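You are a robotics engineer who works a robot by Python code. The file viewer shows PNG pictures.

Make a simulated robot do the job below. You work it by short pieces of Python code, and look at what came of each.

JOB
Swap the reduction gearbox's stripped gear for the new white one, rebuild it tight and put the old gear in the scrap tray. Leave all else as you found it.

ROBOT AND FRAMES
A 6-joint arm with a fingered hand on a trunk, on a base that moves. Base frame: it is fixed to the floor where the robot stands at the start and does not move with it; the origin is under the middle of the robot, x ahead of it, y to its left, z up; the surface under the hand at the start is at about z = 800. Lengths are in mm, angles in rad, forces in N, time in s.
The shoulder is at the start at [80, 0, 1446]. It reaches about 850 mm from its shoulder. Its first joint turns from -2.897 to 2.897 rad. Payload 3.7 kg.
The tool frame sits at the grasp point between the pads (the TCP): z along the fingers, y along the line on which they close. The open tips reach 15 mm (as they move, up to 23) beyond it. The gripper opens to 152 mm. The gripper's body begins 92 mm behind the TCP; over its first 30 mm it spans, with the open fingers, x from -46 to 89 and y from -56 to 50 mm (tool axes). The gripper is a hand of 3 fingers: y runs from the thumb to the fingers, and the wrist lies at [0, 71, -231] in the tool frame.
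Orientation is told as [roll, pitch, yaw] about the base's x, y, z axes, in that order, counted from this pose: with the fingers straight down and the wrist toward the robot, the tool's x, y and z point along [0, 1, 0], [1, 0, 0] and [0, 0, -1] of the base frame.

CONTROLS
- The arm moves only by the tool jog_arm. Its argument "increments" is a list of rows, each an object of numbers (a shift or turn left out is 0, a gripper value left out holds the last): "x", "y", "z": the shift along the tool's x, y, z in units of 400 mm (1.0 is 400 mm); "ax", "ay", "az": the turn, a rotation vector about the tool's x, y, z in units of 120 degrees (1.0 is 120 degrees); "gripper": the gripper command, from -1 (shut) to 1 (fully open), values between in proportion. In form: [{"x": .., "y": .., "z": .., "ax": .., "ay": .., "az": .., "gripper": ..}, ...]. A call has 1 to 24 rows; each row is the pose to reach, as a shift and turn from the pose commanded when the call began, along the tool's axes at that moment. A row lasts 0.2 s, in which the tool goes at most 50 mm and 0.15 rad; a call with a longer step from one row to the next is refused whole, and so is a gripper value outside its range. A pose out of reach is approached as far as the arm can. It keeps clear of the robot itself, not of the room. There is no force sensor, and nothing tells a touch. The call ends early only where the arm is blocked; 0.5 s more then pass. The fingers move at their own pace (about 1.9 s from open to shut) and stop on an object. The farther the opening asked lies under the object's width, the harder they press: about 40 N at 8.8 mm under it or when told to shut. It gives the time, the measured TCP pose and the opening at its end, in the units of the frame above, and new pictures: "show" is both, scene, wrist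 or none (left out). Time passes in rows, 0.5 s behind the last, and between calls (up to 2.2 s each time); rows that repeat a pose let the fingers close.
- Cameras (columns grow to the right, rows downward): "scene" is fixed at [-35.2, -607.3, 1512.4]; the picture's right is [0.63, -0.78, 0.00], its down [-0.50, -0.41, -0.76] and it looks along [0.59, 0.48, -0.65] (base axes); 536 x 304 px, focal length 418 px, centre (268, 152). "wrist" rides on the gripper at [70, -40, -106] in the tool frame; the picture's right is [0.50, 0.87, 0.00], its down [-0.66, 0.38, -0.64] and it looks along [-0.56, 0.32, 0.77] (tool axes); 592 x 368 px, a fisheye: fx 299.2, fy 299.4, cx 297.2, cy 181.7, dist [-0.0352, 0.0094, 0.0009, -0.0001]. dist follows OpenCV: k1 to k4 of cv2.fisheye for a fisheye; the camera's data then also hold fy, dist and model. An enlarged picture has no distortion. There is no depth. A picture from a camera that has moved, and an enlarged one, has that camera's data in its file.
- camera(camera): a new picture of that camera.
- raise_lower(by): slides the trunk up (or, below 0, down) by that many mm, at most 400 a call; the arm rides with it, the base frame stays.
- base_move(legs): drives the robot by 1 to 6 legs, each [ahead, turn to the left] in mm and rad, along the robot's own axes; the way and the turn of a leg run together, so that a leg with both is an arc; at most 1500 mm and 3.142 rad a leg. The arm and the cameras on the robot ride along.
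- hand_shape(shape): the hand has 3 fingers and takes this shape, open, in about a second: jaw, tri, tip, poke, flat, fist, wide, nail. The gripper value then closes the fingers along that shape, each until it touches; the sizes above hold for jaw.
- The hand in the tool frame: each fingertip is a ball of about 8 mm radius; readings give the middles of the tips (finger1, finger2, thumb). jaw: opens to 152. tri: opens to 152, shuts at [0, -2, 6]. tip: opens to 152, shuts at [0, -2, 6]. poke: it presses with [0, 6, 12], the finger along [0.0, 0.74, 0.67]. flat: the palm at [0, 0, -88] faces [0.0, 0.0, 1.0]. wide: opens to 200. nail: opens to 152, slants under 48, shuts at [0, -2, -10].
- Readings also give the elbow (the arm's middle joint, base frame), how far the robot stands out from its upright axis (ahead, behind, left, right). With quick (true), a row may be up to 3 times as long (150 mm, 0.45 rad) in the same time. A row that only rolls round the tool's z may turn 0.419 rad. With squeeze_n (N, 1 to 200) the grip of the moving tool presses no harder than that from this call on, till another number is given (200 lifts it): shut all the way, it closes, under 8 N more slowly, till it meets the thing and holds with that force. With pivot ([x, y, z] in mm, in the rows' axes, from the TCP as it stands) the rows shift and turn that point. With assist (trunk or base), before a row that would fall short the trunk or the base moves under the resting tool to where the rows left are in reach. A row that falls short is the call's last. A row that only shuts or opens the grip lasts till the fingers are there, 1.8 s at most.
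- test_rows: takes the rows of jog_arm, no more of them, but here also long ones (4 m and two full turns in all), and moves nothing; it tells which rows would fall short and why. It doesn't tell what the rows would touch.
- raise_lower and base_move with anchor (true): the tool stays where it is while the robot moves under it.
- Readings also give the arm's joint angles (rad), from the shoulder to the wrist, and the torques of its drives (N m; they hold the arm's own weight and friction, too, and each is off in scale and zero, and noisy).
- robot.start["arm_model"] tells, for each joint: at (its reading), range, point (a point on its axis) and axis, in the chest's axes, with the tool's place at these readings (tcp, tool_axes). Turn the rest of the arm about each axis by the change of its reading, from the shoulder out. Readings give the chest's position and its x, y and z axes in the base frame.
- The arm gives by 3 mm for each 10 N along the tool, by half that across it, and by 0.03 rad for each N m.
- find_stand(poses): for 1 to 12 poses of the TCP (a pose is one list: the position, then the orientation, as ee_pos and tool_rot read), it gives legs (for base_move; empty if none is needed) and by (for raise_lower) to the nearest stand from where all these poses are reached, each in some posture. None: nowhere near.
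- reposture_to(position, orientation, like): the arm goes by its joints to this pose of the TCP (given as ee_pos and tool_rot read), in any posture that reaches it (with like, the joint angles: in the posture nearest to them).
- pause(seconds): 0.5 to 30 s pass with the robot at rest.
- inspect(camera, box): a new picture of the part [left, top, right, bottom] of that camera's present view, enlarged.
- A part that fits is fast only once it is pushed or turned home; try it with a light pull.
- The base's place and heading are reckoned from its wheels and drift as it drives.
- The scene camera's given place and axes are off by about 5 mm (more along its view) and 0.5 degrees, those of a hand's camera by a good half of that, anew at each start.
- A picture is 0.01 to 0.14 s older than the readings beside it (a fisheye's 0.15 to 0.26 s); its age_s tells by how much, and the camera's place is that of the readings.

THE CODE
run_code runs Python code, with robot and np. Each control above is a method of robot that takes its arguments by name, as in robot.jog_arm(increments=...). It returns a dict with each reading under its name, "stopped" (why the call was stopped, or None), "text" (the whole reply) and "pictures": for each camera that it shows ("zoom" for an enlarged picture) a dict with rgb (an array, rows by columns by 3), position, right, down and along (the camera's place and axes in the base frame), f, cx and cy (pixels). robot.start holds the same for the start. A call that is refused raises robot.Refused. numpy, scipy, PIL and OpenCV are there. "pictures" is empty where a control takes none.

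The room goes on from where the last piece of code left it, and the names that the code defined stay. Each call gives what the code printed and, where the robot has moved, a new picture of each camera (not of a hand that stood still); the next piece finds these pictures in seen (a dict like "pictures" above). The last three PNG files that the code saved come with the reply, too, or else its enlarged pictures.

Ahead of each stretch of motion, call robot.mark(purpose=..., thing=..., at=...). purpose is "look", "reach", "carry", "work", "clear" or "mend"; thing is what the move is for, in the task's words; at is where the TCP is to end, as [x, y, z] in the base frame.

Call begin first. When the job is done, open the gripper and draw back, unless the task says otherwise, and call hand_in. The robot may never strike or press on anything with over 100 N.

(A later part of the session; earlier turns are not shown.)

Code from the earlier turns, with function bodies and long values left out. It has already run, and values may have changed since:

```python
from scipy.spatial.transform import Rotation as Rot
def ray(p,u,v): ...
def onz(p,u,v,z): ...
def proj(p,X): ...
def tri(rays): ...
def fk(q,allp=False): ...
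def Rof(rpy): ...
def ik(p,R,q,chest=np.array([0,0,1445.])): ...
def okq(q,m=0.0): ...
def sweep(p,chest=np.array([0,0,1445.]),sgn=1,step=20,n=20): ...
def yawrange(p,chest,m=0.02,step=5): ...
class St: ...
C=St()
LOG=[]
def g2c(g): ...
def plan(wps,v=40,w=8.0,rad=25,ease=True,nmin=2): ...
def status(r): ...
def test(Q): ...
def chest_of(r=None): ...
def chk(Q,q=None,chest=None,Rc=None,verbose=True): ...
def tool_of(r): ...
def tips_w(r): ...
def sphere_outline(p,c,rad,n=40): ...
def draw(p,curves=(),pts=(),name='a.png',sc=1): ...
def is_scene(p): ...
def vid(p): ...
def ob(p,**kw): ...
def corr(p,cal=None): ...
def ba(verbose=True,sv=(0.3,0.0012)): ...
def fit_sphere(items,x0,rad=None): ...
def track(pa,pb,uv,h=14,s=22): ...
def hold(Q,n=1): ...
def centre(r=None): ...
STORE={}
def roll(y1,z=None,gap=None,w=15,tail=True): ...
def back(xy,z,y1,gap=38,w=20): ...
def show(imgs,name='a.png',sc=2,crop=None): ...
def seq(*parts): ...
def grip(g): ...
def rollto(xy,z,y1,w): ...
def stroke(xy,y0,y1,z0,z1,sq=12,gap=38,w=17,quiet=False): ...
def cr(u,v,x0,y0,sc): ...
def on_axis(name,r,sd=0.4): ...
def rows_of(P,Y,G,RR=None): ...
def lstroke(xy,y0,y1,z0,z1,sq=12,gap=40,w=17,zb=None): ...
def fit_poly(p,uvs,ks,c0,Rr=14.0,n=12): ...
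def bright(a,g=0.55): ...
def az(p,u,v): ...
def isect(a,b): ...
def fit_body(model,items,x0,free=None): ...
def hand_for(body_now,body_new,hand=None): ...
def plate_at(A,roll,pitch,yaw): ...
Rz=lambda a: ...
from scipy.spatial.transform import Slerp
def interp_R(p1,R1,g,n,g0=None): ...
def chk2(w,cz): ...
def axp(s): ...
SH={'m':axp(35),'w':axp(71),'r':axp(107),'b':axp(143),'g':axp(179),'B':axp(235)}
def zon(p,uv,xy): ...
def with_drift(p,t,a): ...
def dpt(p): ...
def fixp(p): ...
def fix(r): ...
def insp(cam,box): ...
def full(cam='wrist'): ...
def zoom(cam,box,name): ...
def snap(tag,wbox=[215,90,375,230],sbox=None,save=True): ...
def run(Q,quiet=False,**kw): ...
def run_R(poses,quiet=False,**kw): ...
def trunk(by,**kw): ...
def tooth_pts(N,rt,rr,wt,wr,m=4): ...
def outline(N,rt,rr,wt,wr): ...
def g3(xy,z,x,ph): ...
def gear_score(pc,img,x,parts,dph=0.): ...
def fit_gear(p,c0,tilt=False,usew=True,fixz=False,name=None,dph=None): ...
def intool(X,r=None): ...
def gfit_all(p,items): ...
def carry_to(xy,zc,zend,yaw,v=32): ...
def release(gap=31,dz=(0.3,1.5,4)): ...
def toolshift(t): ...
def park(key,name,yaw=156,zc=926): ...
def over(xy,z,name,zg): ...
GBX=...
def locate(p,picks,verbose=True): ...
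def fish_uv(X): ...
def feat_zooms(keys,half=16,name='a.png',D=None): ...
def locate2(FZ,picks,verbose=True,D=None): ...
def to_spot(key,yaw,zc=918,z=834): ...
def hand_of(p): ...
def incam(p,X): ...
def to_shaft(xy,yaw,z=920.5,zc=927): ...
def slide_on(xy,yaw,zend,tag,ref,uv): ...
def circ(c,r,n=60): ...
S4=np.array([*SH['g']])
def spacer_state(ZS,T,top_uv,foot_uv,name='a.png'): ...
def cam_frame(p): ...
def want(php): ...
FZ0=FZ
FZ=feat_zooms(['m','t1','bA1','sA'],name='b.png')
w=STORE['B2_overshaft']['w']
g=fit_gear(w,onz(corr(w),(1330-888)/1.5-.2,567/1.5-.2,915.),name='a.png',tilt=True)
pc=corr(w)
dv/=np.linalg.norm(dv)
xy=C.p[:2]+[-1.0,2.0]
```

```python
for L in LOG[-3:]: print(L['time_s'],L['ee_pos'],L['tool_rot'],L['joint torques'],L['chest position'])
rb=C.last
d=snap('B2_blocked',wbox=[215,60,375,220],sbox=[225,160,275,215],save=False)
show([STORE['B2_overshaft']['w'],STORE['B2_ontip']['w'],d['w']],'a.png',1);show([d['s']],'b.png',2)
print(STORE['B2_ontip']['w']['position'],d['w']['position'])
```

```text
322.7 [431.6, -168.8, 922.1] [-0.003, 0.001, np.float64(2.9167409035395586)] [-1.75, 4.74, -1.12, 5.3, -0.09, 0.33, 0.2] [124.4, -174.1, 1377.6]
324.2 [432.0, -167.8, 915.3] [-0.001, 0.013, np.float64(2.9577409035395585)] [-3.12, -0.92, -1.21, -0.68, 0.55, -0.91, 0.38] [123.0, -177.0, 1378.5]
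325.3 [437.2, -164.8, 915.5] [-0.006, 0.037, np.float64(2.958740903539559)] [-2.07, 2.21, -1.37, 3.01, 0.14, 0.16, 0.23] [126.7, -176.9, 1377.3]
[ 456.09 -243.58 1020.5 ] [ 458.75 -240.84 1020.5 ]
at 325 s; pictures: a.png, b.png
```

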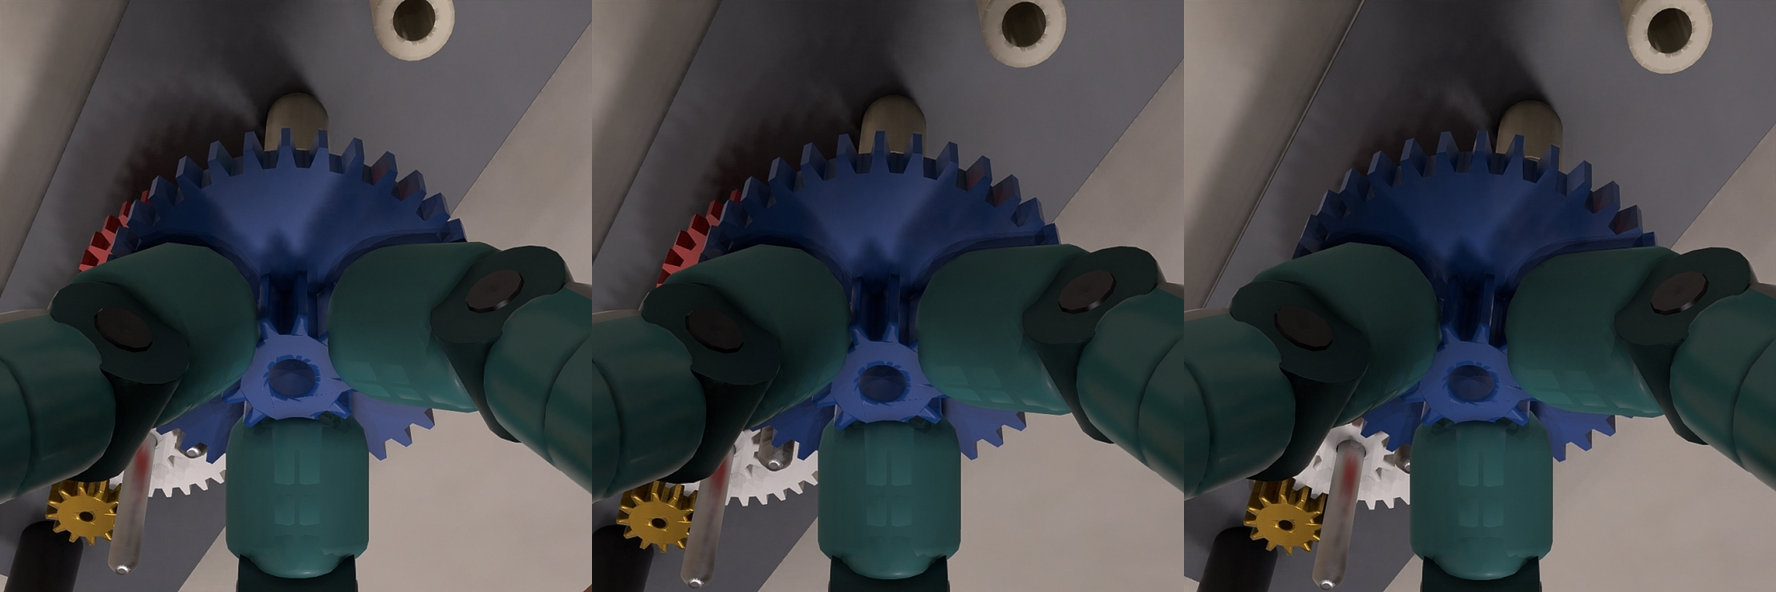

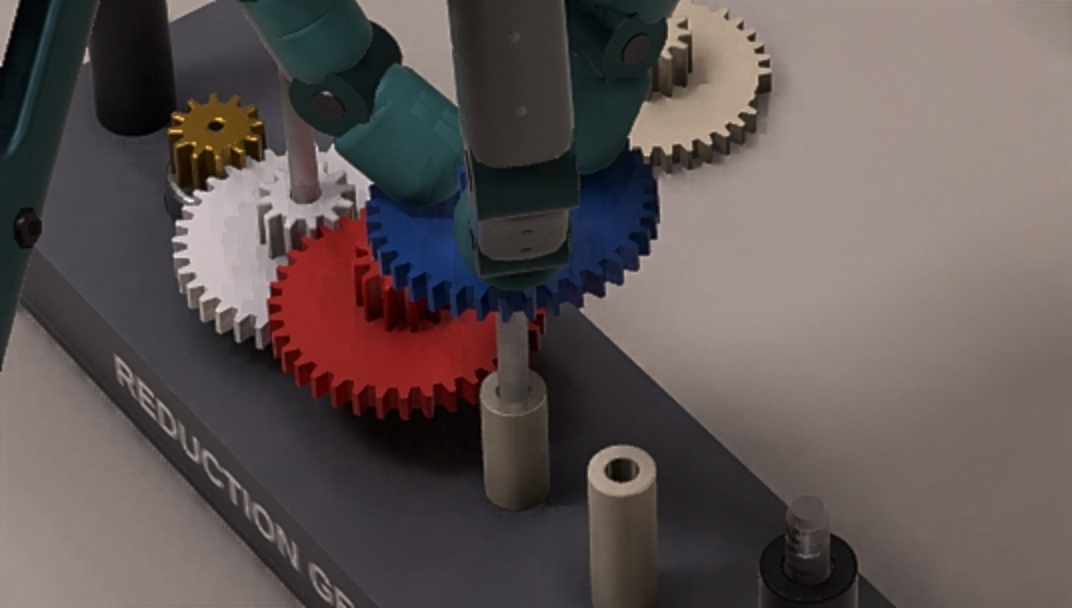

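```python
def foot_pos(w,uv,z=821.9):
    pc=corr(w);f=onz(pc,*uv,z);dv=f[:2]-pc['position'][:2];dv/=np.linalg.norm(dv);return f[:2]+6.2*dv,dv
for k,uv,guv,sh in (('W_overshaft',(299.5,92.3),(287,384.5),'w'),('R2_overshaft',(283.5,90),(285.5,382.3),'r'),('B2_overshaft',(297.5,92.3),(294.3,377.8),'b'),('B2_ontip',(301,95),(292.5,383),'b')):
    w=STORE[k]['w'];f,dv=foot_pos(w,uv);g=fit_gear(w,onz(corr(w),*guv,w['position'][2]-112.5),tilt=True)
    o=g['c'][:2]-f
    print(k,'cam z',w['position'][2],'foot',f,'nom',SH[sh],'gear',g['c'],'tilt',g['tilt'],'off along/lat',o@dv,o@np.array([-dv[1],dv[0]]),'score',g['score'].round(2))
FZ=feat_zooms(['sp4','m','sA','t1'],name='a.png');FZ.update(feat_zooms(['t2','bA1','sB','f3'],name='b.png'))
```

```text
W_overshaft cam z 1028.1 foot [ 447.88 -100.35] nom [448.48 -99.54] gear [449.62 -99.7  914.96] tilt [0.81 0.34] off along/lat 0.06067577356756054 -1.8546565198729654 score 0.77
R2_overshaft cam z 1028.1 foot [ 440.42 -135.  ] nom [ 440.52 -134.65] gear [ 438.89 -136.81  916.88] tilt [-0.56  0.58] off along/lat -1.386624686773268 1.9236811238701836 score 0.91
B2_overshaft cam z 1026.4 foot [ 432.23 -166.64] nom [ 432.55 -169.75] gear [ 432.98 -168.18  914.64] tilt [0.6  0.37] off along/lat -1.6856257606175271 -0.30509537310874013 score 0.9
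B2_ontip cam z 1020.5 foot [ 432.63 -169.59] nom [ 432.55 -169.75] gear [ 432.03 -168.36  908.83] tilt [-2.2  -0.36] off along/lat 1.3524996859414706 0.22413660190178497 score 0.88
at 325 s; pictures: a.png, b.png
```

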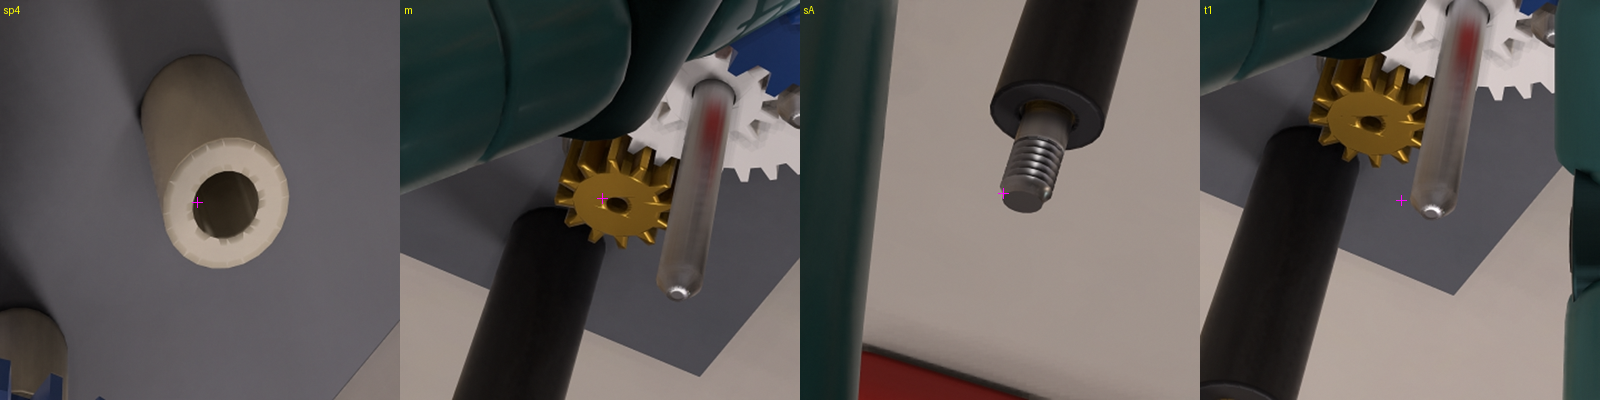

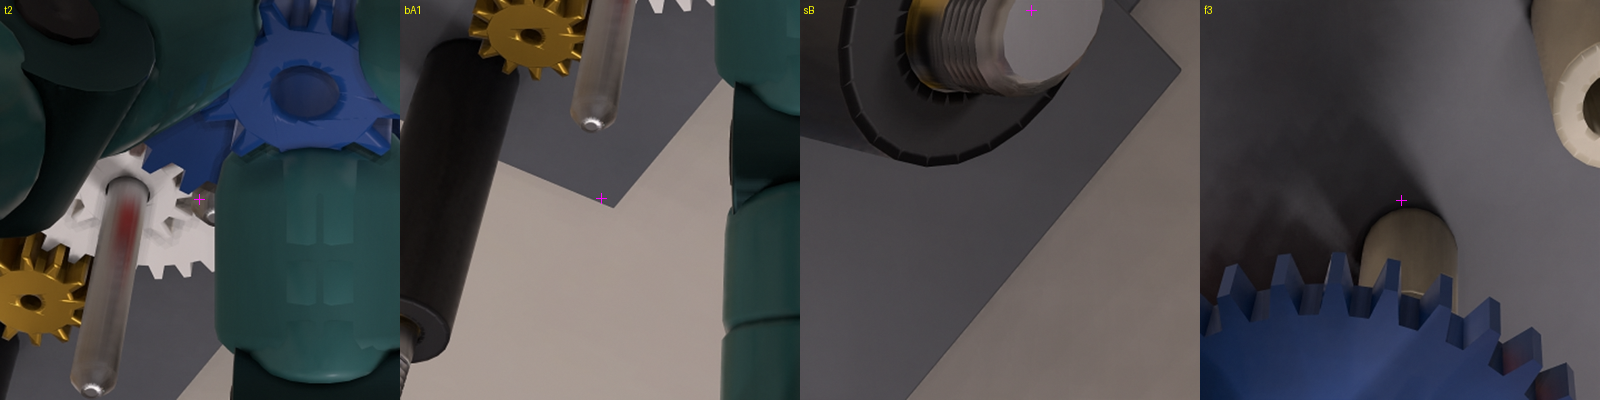

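```python
T=locate2(FZ,{'m':(217,205),'sA':(224,201),'bA1':(214,208),'f3':(211,207)})
w=STORE['B2_blocked']['w'];tp,R=hand_of(w)
print('camera-derived tcp',tp,'reading',C.last['ee_pos'],C.last['tool_rot'])
true=tp-(T([tp])[0]-tp);print('true tcp',true)
p4=corr(FZ['sp4']);s_=FZ['sp4']['s'];z4=T([GBX['sp4']])[0];print('spacer off',onz(p4,226.5/s_-.5,204.5/s_-.5,z4[2])-z4)
for k,uv in (('t1',(232,212)),):
    p4=corr(FZ[k]);z4=T([GBX[k]])[0];print(k,'lean',onz(p4,(uv[0]+.5)/s_-.5,(uv[1]+.5)/s_-.5,z4[2])-z4)
g=fit_gear(w,onz(corr(w),287,385,w['position'][2]-112),tilt=True,name='a.png');print(g,incam(w,g['c']),g['c']-T([GBX['t3']])[0])
```

```text
shift [-2.6   0.53  0.11] rot [ 0.29 -0.11  0.46] res px [-0.4  0.9 -2.4  1.   2.1 -4.1  1.   1. ]
camera-derived tcp [ 436.13 -164.83  913.51] reading [437.2, -164.8, 915.5] [-0.006, 0.037, np.float64(2.958740903539559)]
true tcp [ 438.09 -164.94  913.91]
spacer off [-1.39 -1.06  0.  ]
t1 lean [-1.77  0.32  0.  ]
{'c': array([ 437.56, -165.71,  908.28]), 'php': np.float64(8.857232423770933), 'phw': np.float64(8.51781508202654), 'tilt': array([-3.72,  0.54]), 'score': np.float64(0.8778005882929456)} [ 0.64 -1.37  5.28] [ 6.89  3.85 18.51]
at 325 s; pictures: a.png
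```

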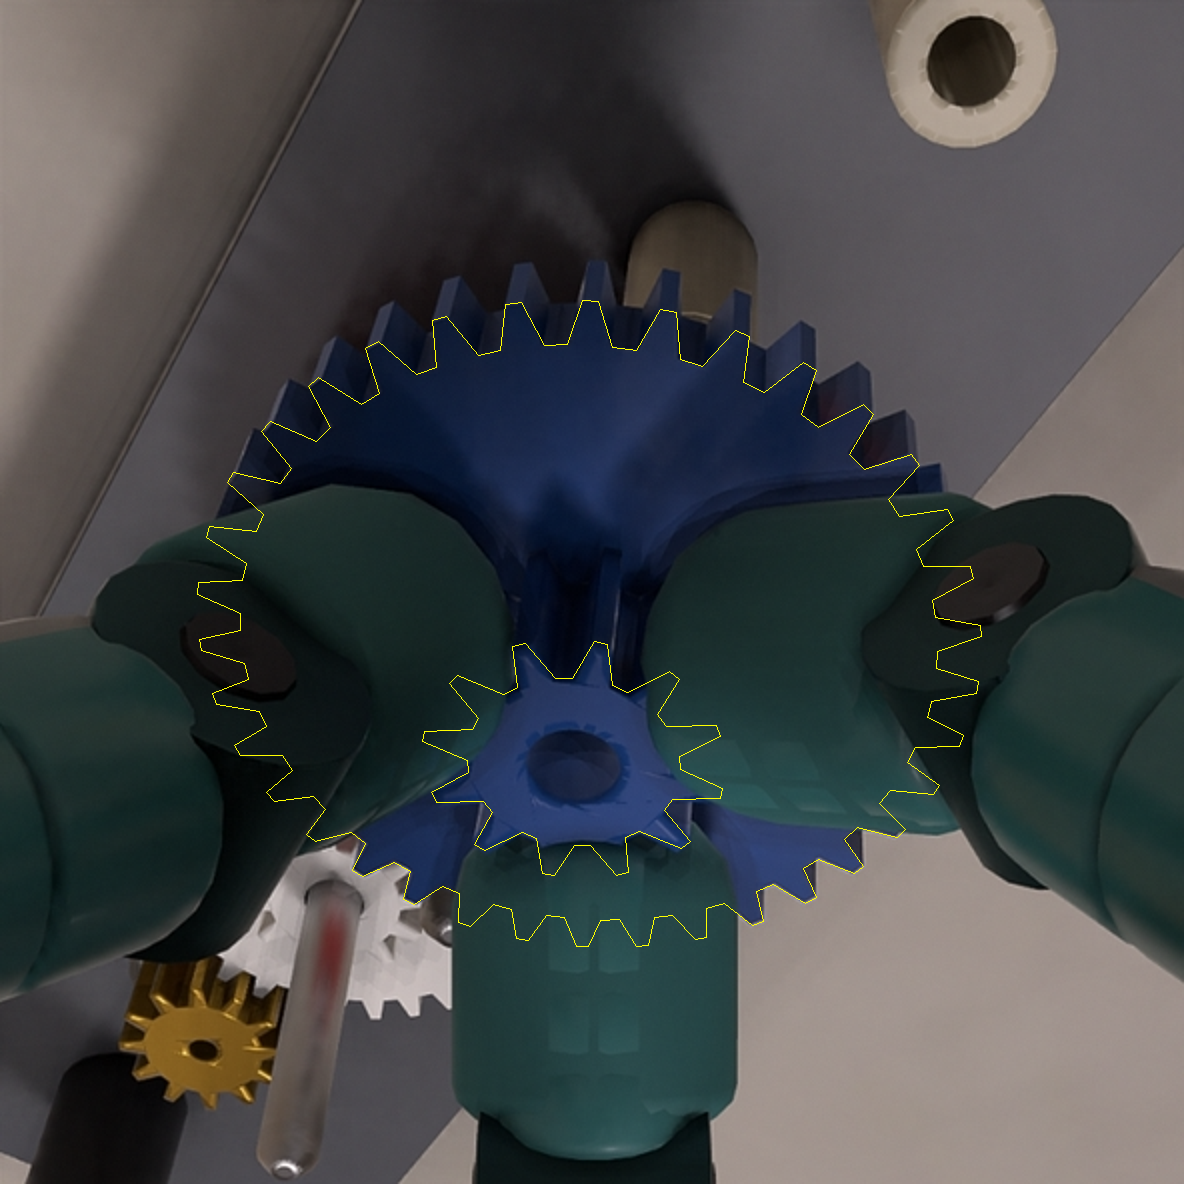

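```python
C.p=np.array([437.6,-164.9,914.3]);C.R=Rof(C.last['tool_rot']);C.yaw=np.degrees(C.last['tool_rot'][2]);C.gap=0
Rl=Rof([0,0,np.radians(169.4)]);sl=Slerp([0,1],Rot.from_matrix([C.R,Rl]))
poses=[([437.3,-164.9,919],sl(0.3).as_matrix(),0),([436.5,-162,924],sl(0.8).as_matrix(),0),([434.5,-150,925],Rl,0),([433,-139,925],Rl,0),([433,-138,925],Rl,0),([433,-138,925],Rl,0)]
robot.mark(purpose='mend',thing='blue gear',at=[433,-138,925])
r=run_R(poses)
d=snap('B2_look',wbox=[215,60,375,220],save=False)
FZ=feat_zooms(['t3','sp4','sA','f3'],name='b.png');show([d['w']],'a.png',2)
```

```text
t 326.8 pos [431.7, -138.5, 921.5] rot [  0.    -0.74 169.52] gap 14.1 stopped None | err [-1.3 -0.5 -3.5]
  tips [[11.4, 7.0, 4.8], [-10.4, 5.9, 6.2], [0.2, -15.9, 6.2]] q [-1.492, -0.131, 0.0, 2.297, -0.431, -1.609, -2.566] tq [-1.84, 5.21, -1.65, 5.72, -0.08, 0.4, 0.2] chest [124.6, -177.2, 1377.6]
at 327 s; pictures: scene, wrist, b.png, a.png
```

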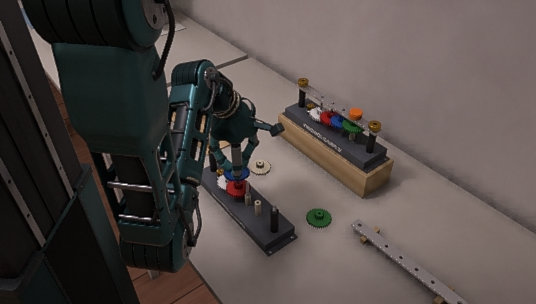

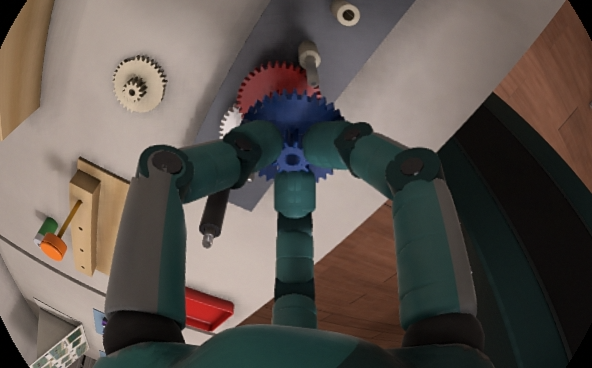

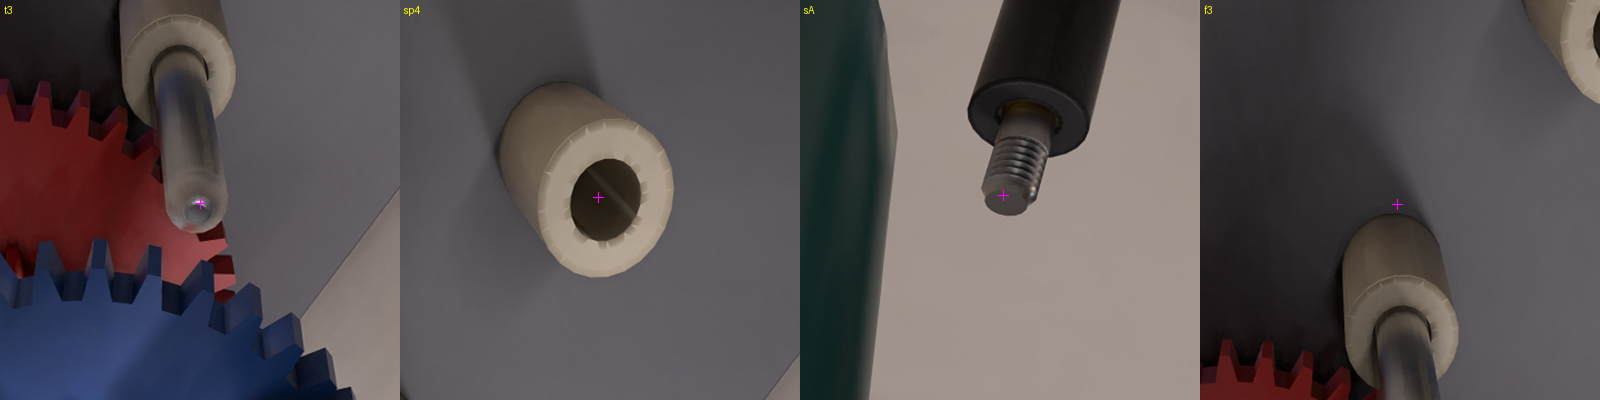

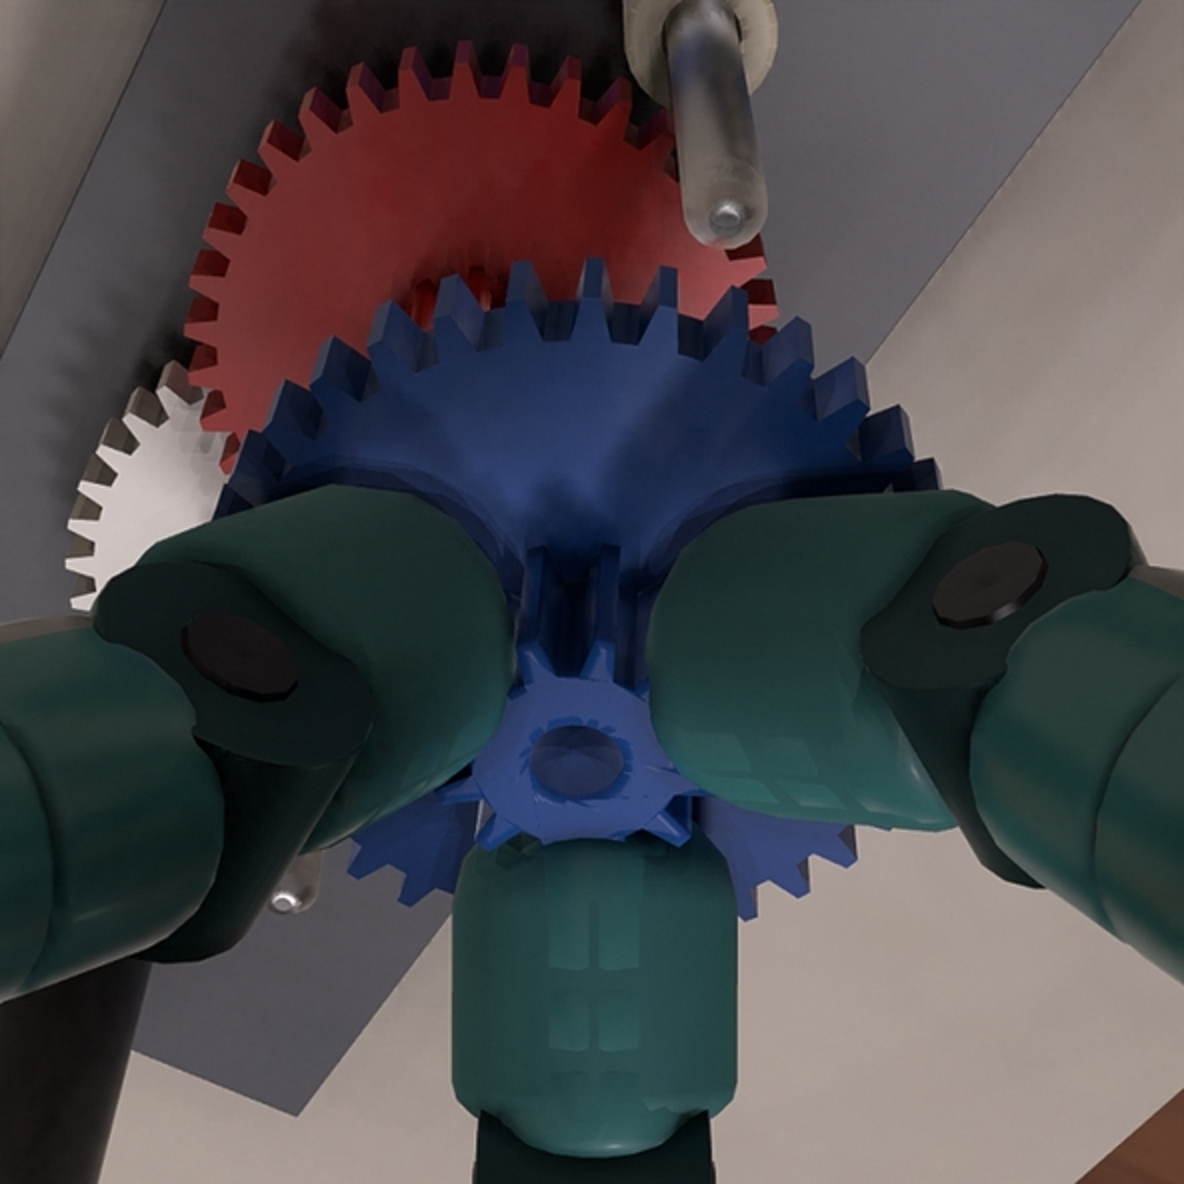

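```python
w=STORE['B2_look']['w']
pc=corr(w);dv=np.array(SH['b'])-pc['position'][:2];dv/=np.linalg.norm(dv);GBX['f3']=(*(np.array(SH['b'])-6.2*dv),821.9)
FZ['bA1']=dict(w);FZ['bA1']['s']=2.0
GBX['sp4o']=(S4[0]-1.1,S4[1]-1.0,860.3);FZ['sp4o']=FZ['sp4']
def lean(FZ,k,uv,T,kk=None):
    p=corr(FZ[k]);s_=FZ[k]['s'];X=T([GBX[kk or k]])[0];return onz(p,(uv[0]+.5)/s_-.5,(uv[1]+.5)/s_-.5,X[2])-X
for picks in ({'sA':(206,201),'f3':(193,214),'bA1':(298,1116)},{'sA':(206,201),'f3':(193,214),'bA1':(298,1116),'sp4o':(206,200)}):
    T=locate2(FZ,picks)
    FZ['t1']=FZ['bA1']
    print('t3 lean',lean(FZ,'t3',(198,211),T),'sp4',lean(FZ,'sp4',(206,200),T),'t1',lean(FZ,'t1',(284,903),T))
g=fit_gear(w,onz(corr(w),288.5,381,w['position'][2]-112),tilt=True,name='a.png');print(g,incam(w,g['c']))
tp=hand_of(w)[0];print('true tcp',tp-(T([tp])[0]-tp),C.p)
```

```text
shift [-0.81  0.43  0.69] rot [ 0.1   0.11 -0.13] res px [ 0.4  1.2 -0.2  0.1 -0.7 -3.9]
t3 lean [1.02 0.22 0.  ] sp4 [ 0.44 -0.57  0.  ] t1 [-1.    0.32  0.  ]
shift [-0.62  0.88  0.12] rot [0.14 0.46 0.28] res px [ 0.9 -0.5 -9.1  1.2  1.2 -3.4  6.   0.1]
t3 lean [-0.08  0.02  0.  ] sp4 [-0.73 -0.88  0.  ] t1 [-1.54  0.32  0.  ]
{'c': array([ 433.33, -139.44,  915.87]), 'php': np.float64(8.166889496093805), 'phw': np.float64(8.07930288990662), 'tilt': array([-2.89,  1.78]), 'score': np.float64(0.9295743909502528)} [ 1.15 -1.37  5.34]
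true tcp [ 432.14 -138.75  921.15] [ 433. -138.  925.]
at 327 s; pictures: a.png
```

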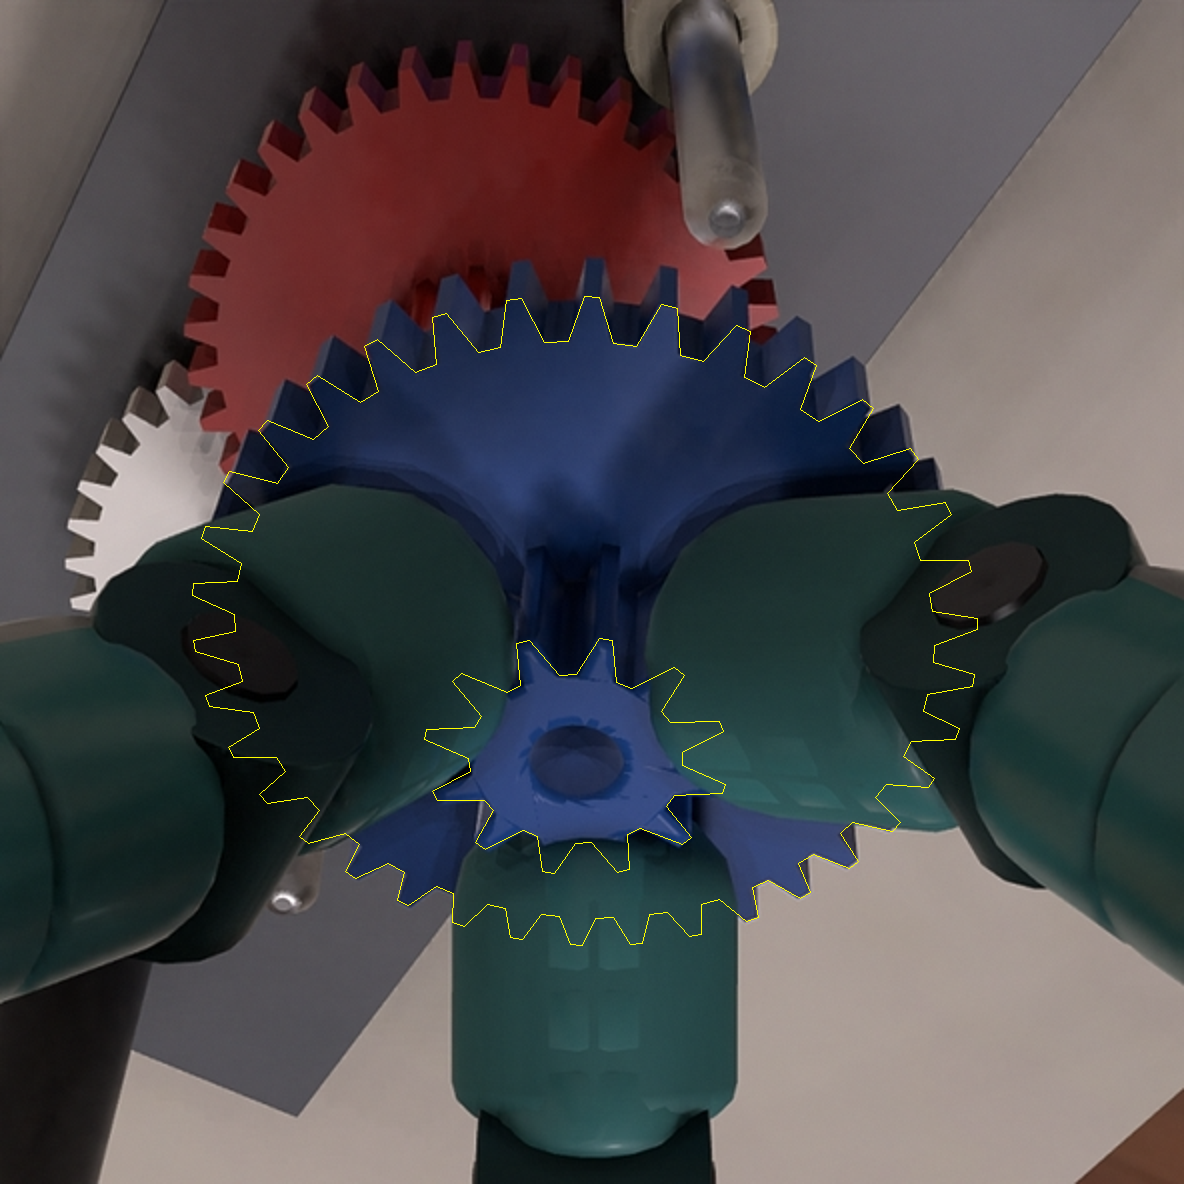

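```python
REF={}
def setref(k,FZ,uv,z,T):
    p=corr(FZ[k]);s_=FZ[k]['s'];X=T([GBX[k]])[0];Y=onz(p,(uv[0]+.5)/s_-.5,(uv[1]+.5)/s_-.5,X[2]);REF[k]=np.array(GBX[k])+(Y-X)
T=locate2(FZ,{'sA':(206,201),'f3':(193,214),'bA1':(298,1116)})
for k,uv in (('sA',(206,201)),('f3',(193,214)),('bA1',(298,1116)),('sp4',(206,200)),('t1',(284,903)),('t3',(198,211))): setref(k,FZ,uv,0,T)
print(REF)
inh=incam(w,g['c']);Rnow=tool_of(C.last)[1]
# re-sync the commanded pose with the measured one
C.p=np.array([432.0,-138.8,920.6]);C.R=Rnow;C.yaw=169.5
Rn=Rot.from_rotvec(np.radians([3.0,-1.5,0])).as_matrix()@Rot.from_euler('z',np.radians(2.0)).as_matrix()@Rnow
top=np.r_[REF['t3'][:2],890.2+17+6];pn=top-Rn@inh;print(pn)
poses=interp_R(pn+[0,0,0.5],Rn,0,4);poses+=[(pn,Rn,0)]*2
robot.mark(purpose='mend',thing='blue gear',at=list(pn))
r=run_R(poses)
d=snap('B3_overshaft',wbox=[215,60,375,220],save=False)
FZ=feat_zooms(['sp4','sA','f3','bA1'],name='b.png',D=REF);FZ.update(feat_zooms(['t1'],name='c.png',D=REF));show([d['w']],'a.png',2)
```

```text
shift [-0.81  0.43  0.69] rot [ 0.1   0.11 -0.13] res px [ 0.4  1.2 -0.2  0.1 -0.7 -3.9]
{'sA': array([464.27, -30.47, 895.4 ]), 'f3': array([ 435.64, -175.13,  821.9 ]), 'bA1': array([429.09,  -0.99, 821.57]), 'sp4': array([ 425.02, -205.43,  860.3 ]), 't1': array([447.48, -99.22, 890.2 ]), 't3': array([ 433.56, -169.53,  890.2 ])}
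[ 432.31 -168.48  918.59]
t 328.1 pos [432.5, -169.1, 921.2] rot [ -3.27   0.57 171.13] gap 13.9 stopped None | err [ 0.19 -0.62  2.61]
  tips [[10.4, 7.8, 5.6], [-10.4, 5.9, 6.2], [0.2, -15.9, 6.2]] q [-1.321, -0.213, 0.0, 2.36, -0.29, -1.492, -2.677] tq [-1.85, 3.77, -1.25, 5.81, -0.06, 0.59, 0.2] chest [124.6, -177.1, 1377.6]
at 328 s; pictures: scene, wrist, b.png, c.png, a.png
```

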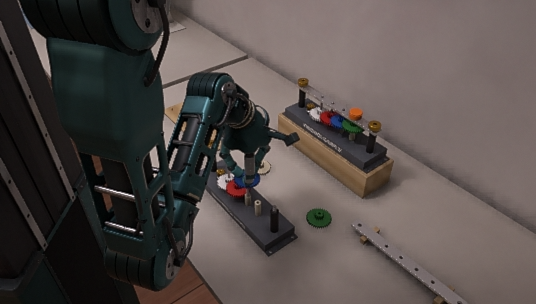

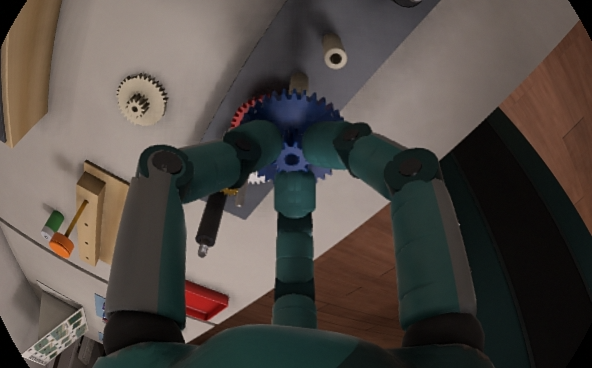

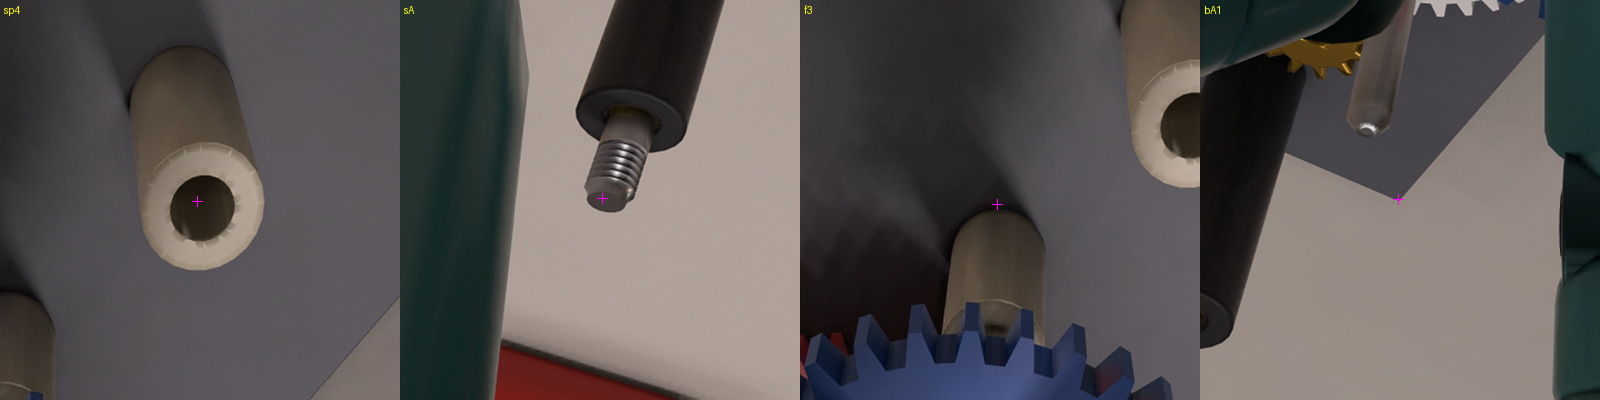

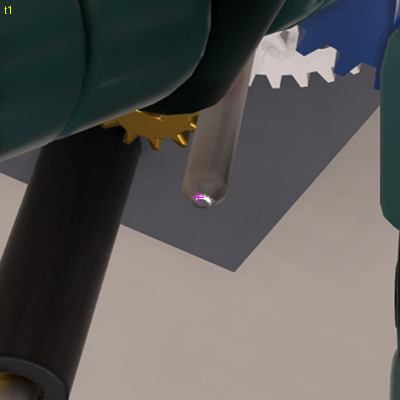

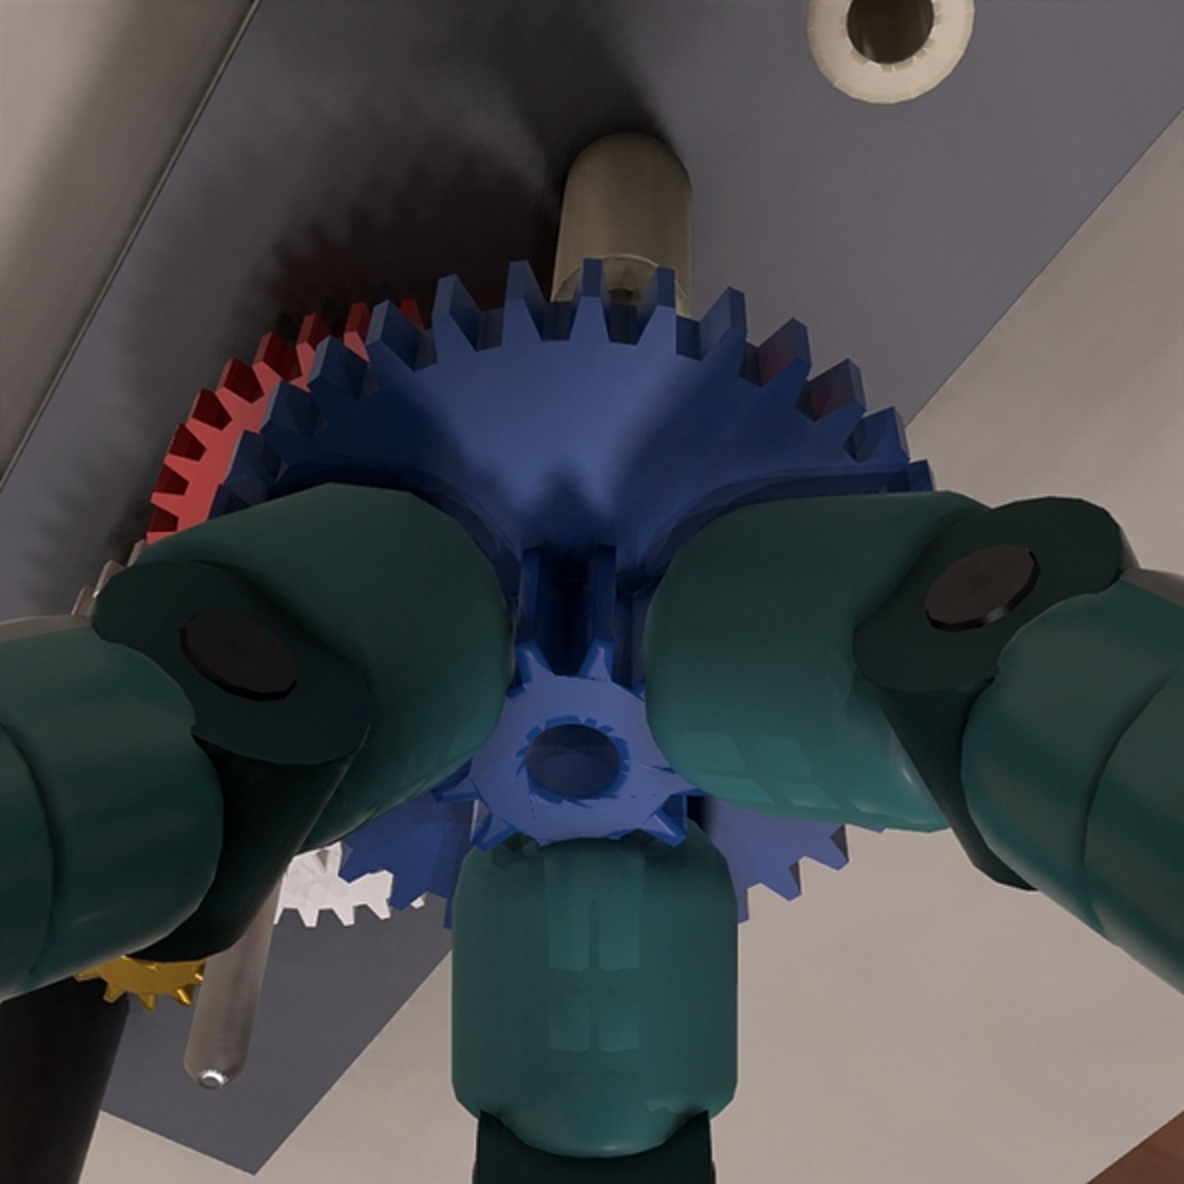

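```python
T=locate2(FZ,{'sp4':(202,208),'sA':(206,199),'f3':(198,209),'bA1':(201,202),'t1':(202,202)},D=REF)
w=STORE['B3_overshaft']['w']
g=fit_gear(w,onz(corr(w),286.5,380,w['position'][2]-111.5),tilt=True,name='a.png');print(g,incam(w,g['c']))
def mouth(g): return g['c']+Rot.from_rotvec(np.r_[np.radians(g['tilt']),0]).apply([0,0,-17])
print('mouth - tip',mouth(g)-T([REF['t3']])[0])
g2=fit_gear(w,onz(corr(w),286.5,380,w['position'][2]-112.5),tilt=False);print(g2,mouth(g2)-T([REF['t3']])[0])
```

```text
shift [-0.54  0.41  0.12] rot [-0.04 -0.06 -0.01] res px [-2.1  0.2 -0.1  2.6  3.1 -0.  -0.6 -1.2 -0.  -1.7]
{'c': array([ 433.93, -168.17,  914.4 ]), 'php': np.float64(8.942508757562061), 'phw': np.float64(9.159521636461955), 'tilt': array([ 1.03, -0.47]), 'score': np.float64(0.9183983561333595)} [ 0.95 -1.44  5.43]
mouth - tip [1.09 1.24 7.04]
{'c': array([ 433.15, -164.9 ,  909.92]), 'php': np.float64(8.888831292896368), 'phw': np.float64(4.235069444502976), 'tilt': array([0., 0.]), 'score': np.float64(0.7003272407530917)} [0.17 4.2  2.56]
at 328 s; pictures: a.png
```

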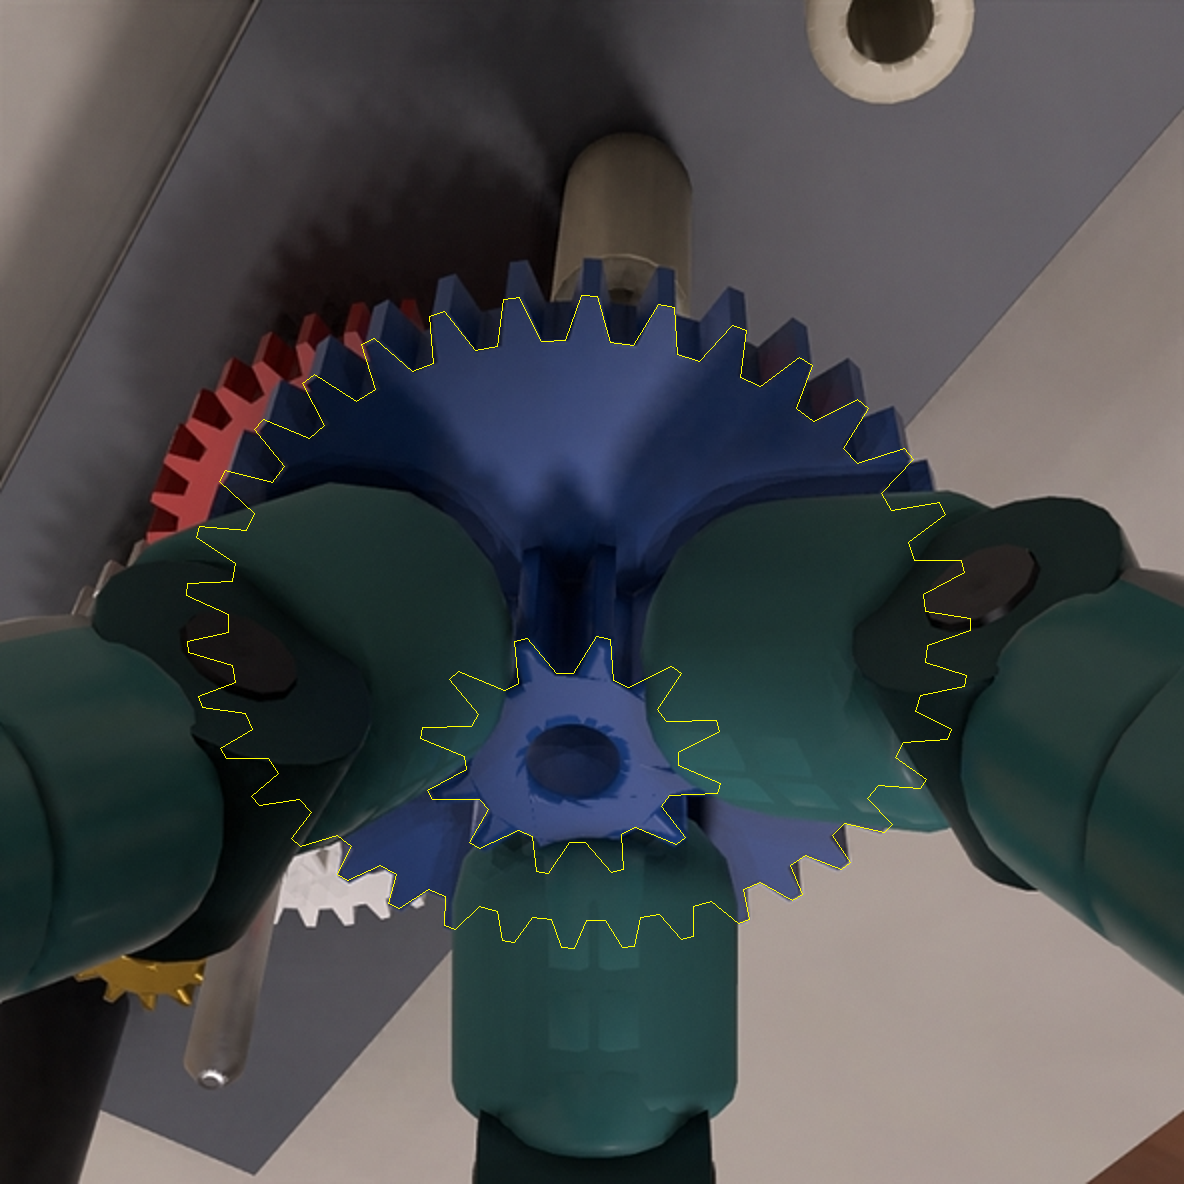

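```python
p=C.p.copy();Rn=C.R.copy();xy=p[:2]+[-0.9,-1.8]
poses=[([*xy,p[2]-dz],Rn,0) for dz in (1.5,4,6.5,9,11,11,11)]
robot.mark(purpose='mend',thing='blue gear onto its shaft',at=[*xy,873])
r=run_R(poses)
d=snap('B3_ontip',wbox=[215,60,375,220],save=False)
print(STORE['B3_overshaft']['w']['position'],d['w']['position'])
show([STORE['B3_overshaft']['w'],d['w']],'a.png',1.5)
```

```text
t 330.0 pos [431.5, -170.6, 909.9] rot [ -3.15   0.57 171.07] gap 14.0 stopped None | err [ 0.09 -0.32  2.31]
  tips [[10.7, 6.4, 4.6], [-10.4, 5.9, 6.2], [0.2, -15.9, 6.2]] q [-1.312, -0.232, 0.0, 2.328, -0.286, -1.442, -2.67] tq [-2.63, 4.59, -1.32, 5.96, -0.08, 0.47, 0.25] chest [124.6, -177.0, 1377.6]
[ 459.35 -248.34 1022.1 ] [ 458.28 -250.75 1011.3 ]
at 330 s; pictures: scene, wrist, a.png
```

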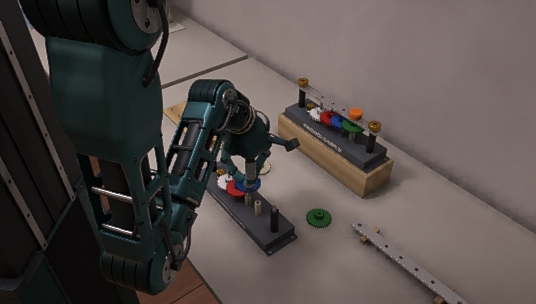

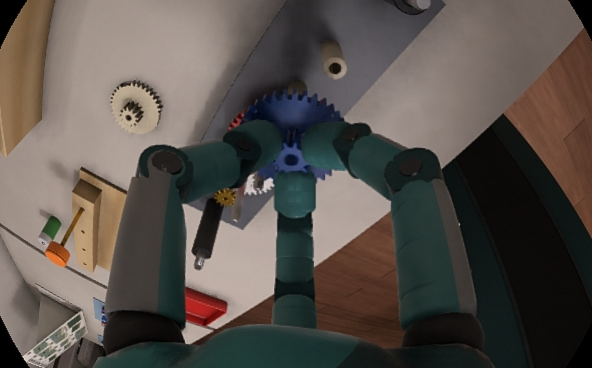

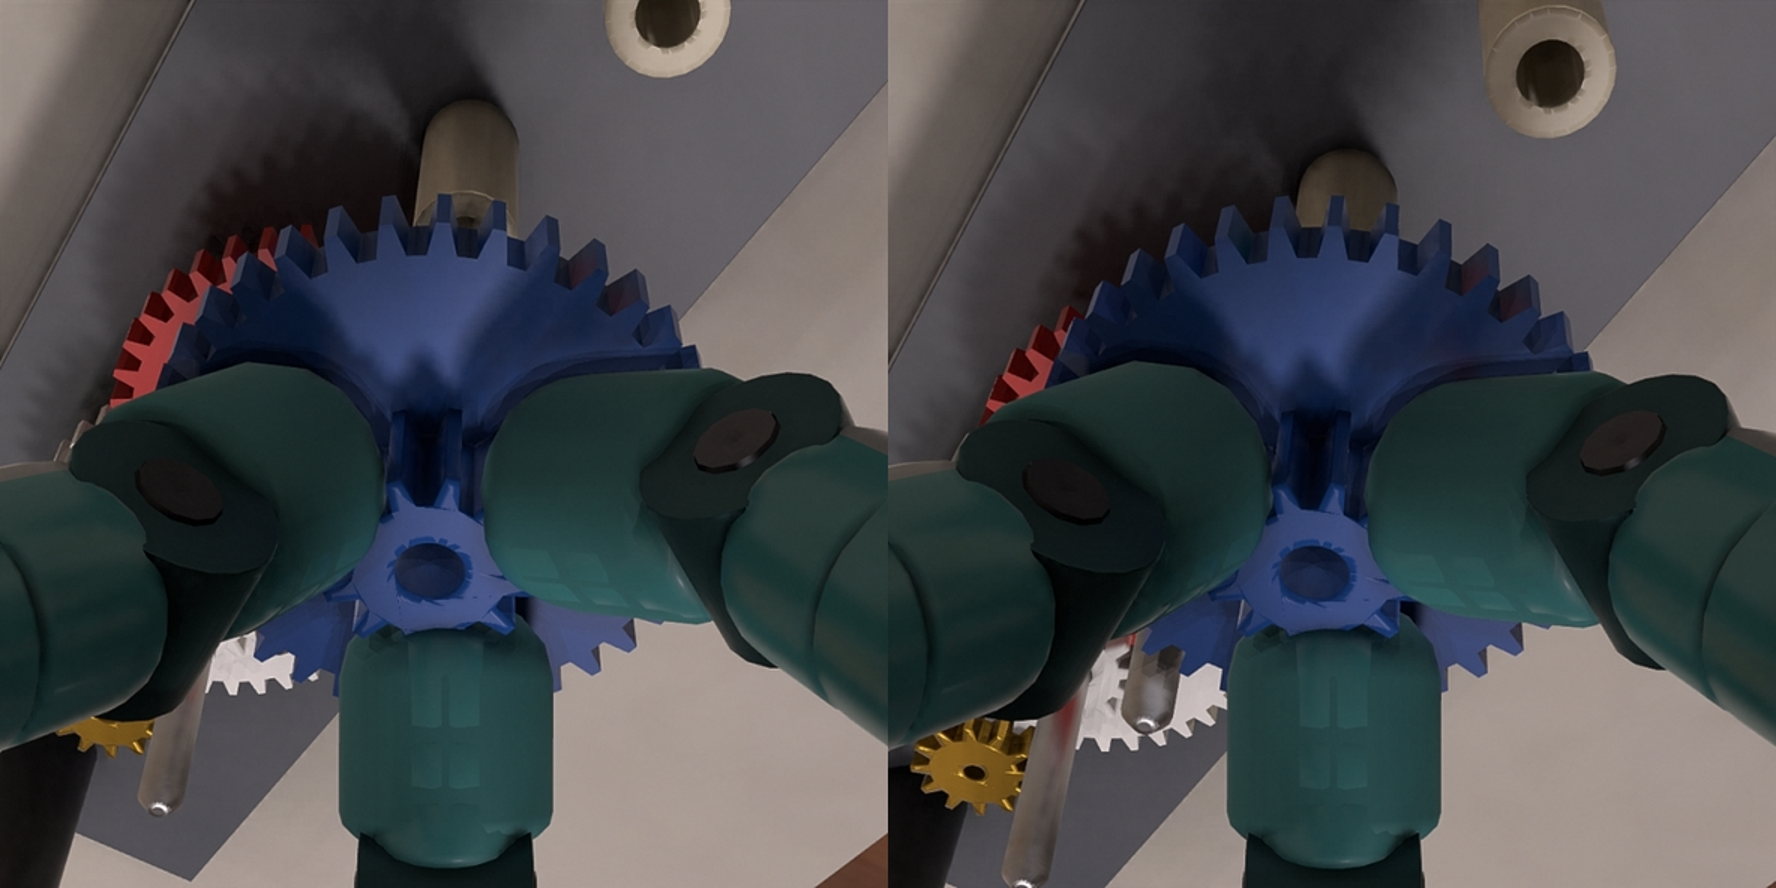

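```python
p=C.p.copy()
r=run_R([([p[0]-0.1*i,p[1],z],Rn,0) for i,z in enumerate((904,900,897))])
e=r['ee_pos'][2]-C.p[2];print(e,r['joint torques'])
assert e<4.5 and r['joint torques'][3]>4.2
r=run_R([([p[0]-0.4,p[1],z],Rn,0) for z in (892,886,880,876,873.6,872.6,872.6)])
d=snap('B3_seated',wbox=[215,60,375,220],save=False)
FZ=feat_zooms(['sp4','sA','sB','m'],name='b.png');show([d['w']],'a.png',2)
```

```text
t 331.1 pos [432.1, -170.3, 899.6] rot [ -3.15   0.57 171.13] gap 14.0 stopped None | err [ 0.89 -0.02  2.6 ]
  tips [[10.7, 6.4, 4.6], [-10.4, 5.9, 6.2], [0.2, -15.9, 6.2]] q [-1.312, -0.246, 0.0, 2.295, -0.288, -1.398, -2.658] tq [-2.1, 3.59, -1.47, 6.28, 0.01, 0.6, 0.21] chest [124.6, -177.0, 1377.6]
2.6000000000000227 [-2.1, 3.59, -1.47, 6.28, 0.01, 0.6, 0.21]
t 333.0 pos [431.8, -170.1, 874.0] rot [ -3.27   0.69 171.13] gap 14.0 stopped None | err [0.79 0.18 1.4 ]
  tips [[10.7, 6.4, 4.6], [-10.7, 7.2, 6.1], [0.2, -15.9, 6.2]] q [-1.314, -0.269, 0.0, 2.22, -0.295, -1.302, -2.627] tq [-2.62, 2.46, -1.56, 4.87, 0.05, 0.34, 0.3] chest [124.2, -177.0, 1377.6]
at 333 s; pictures: scene, wrist, b.png, a.png
```

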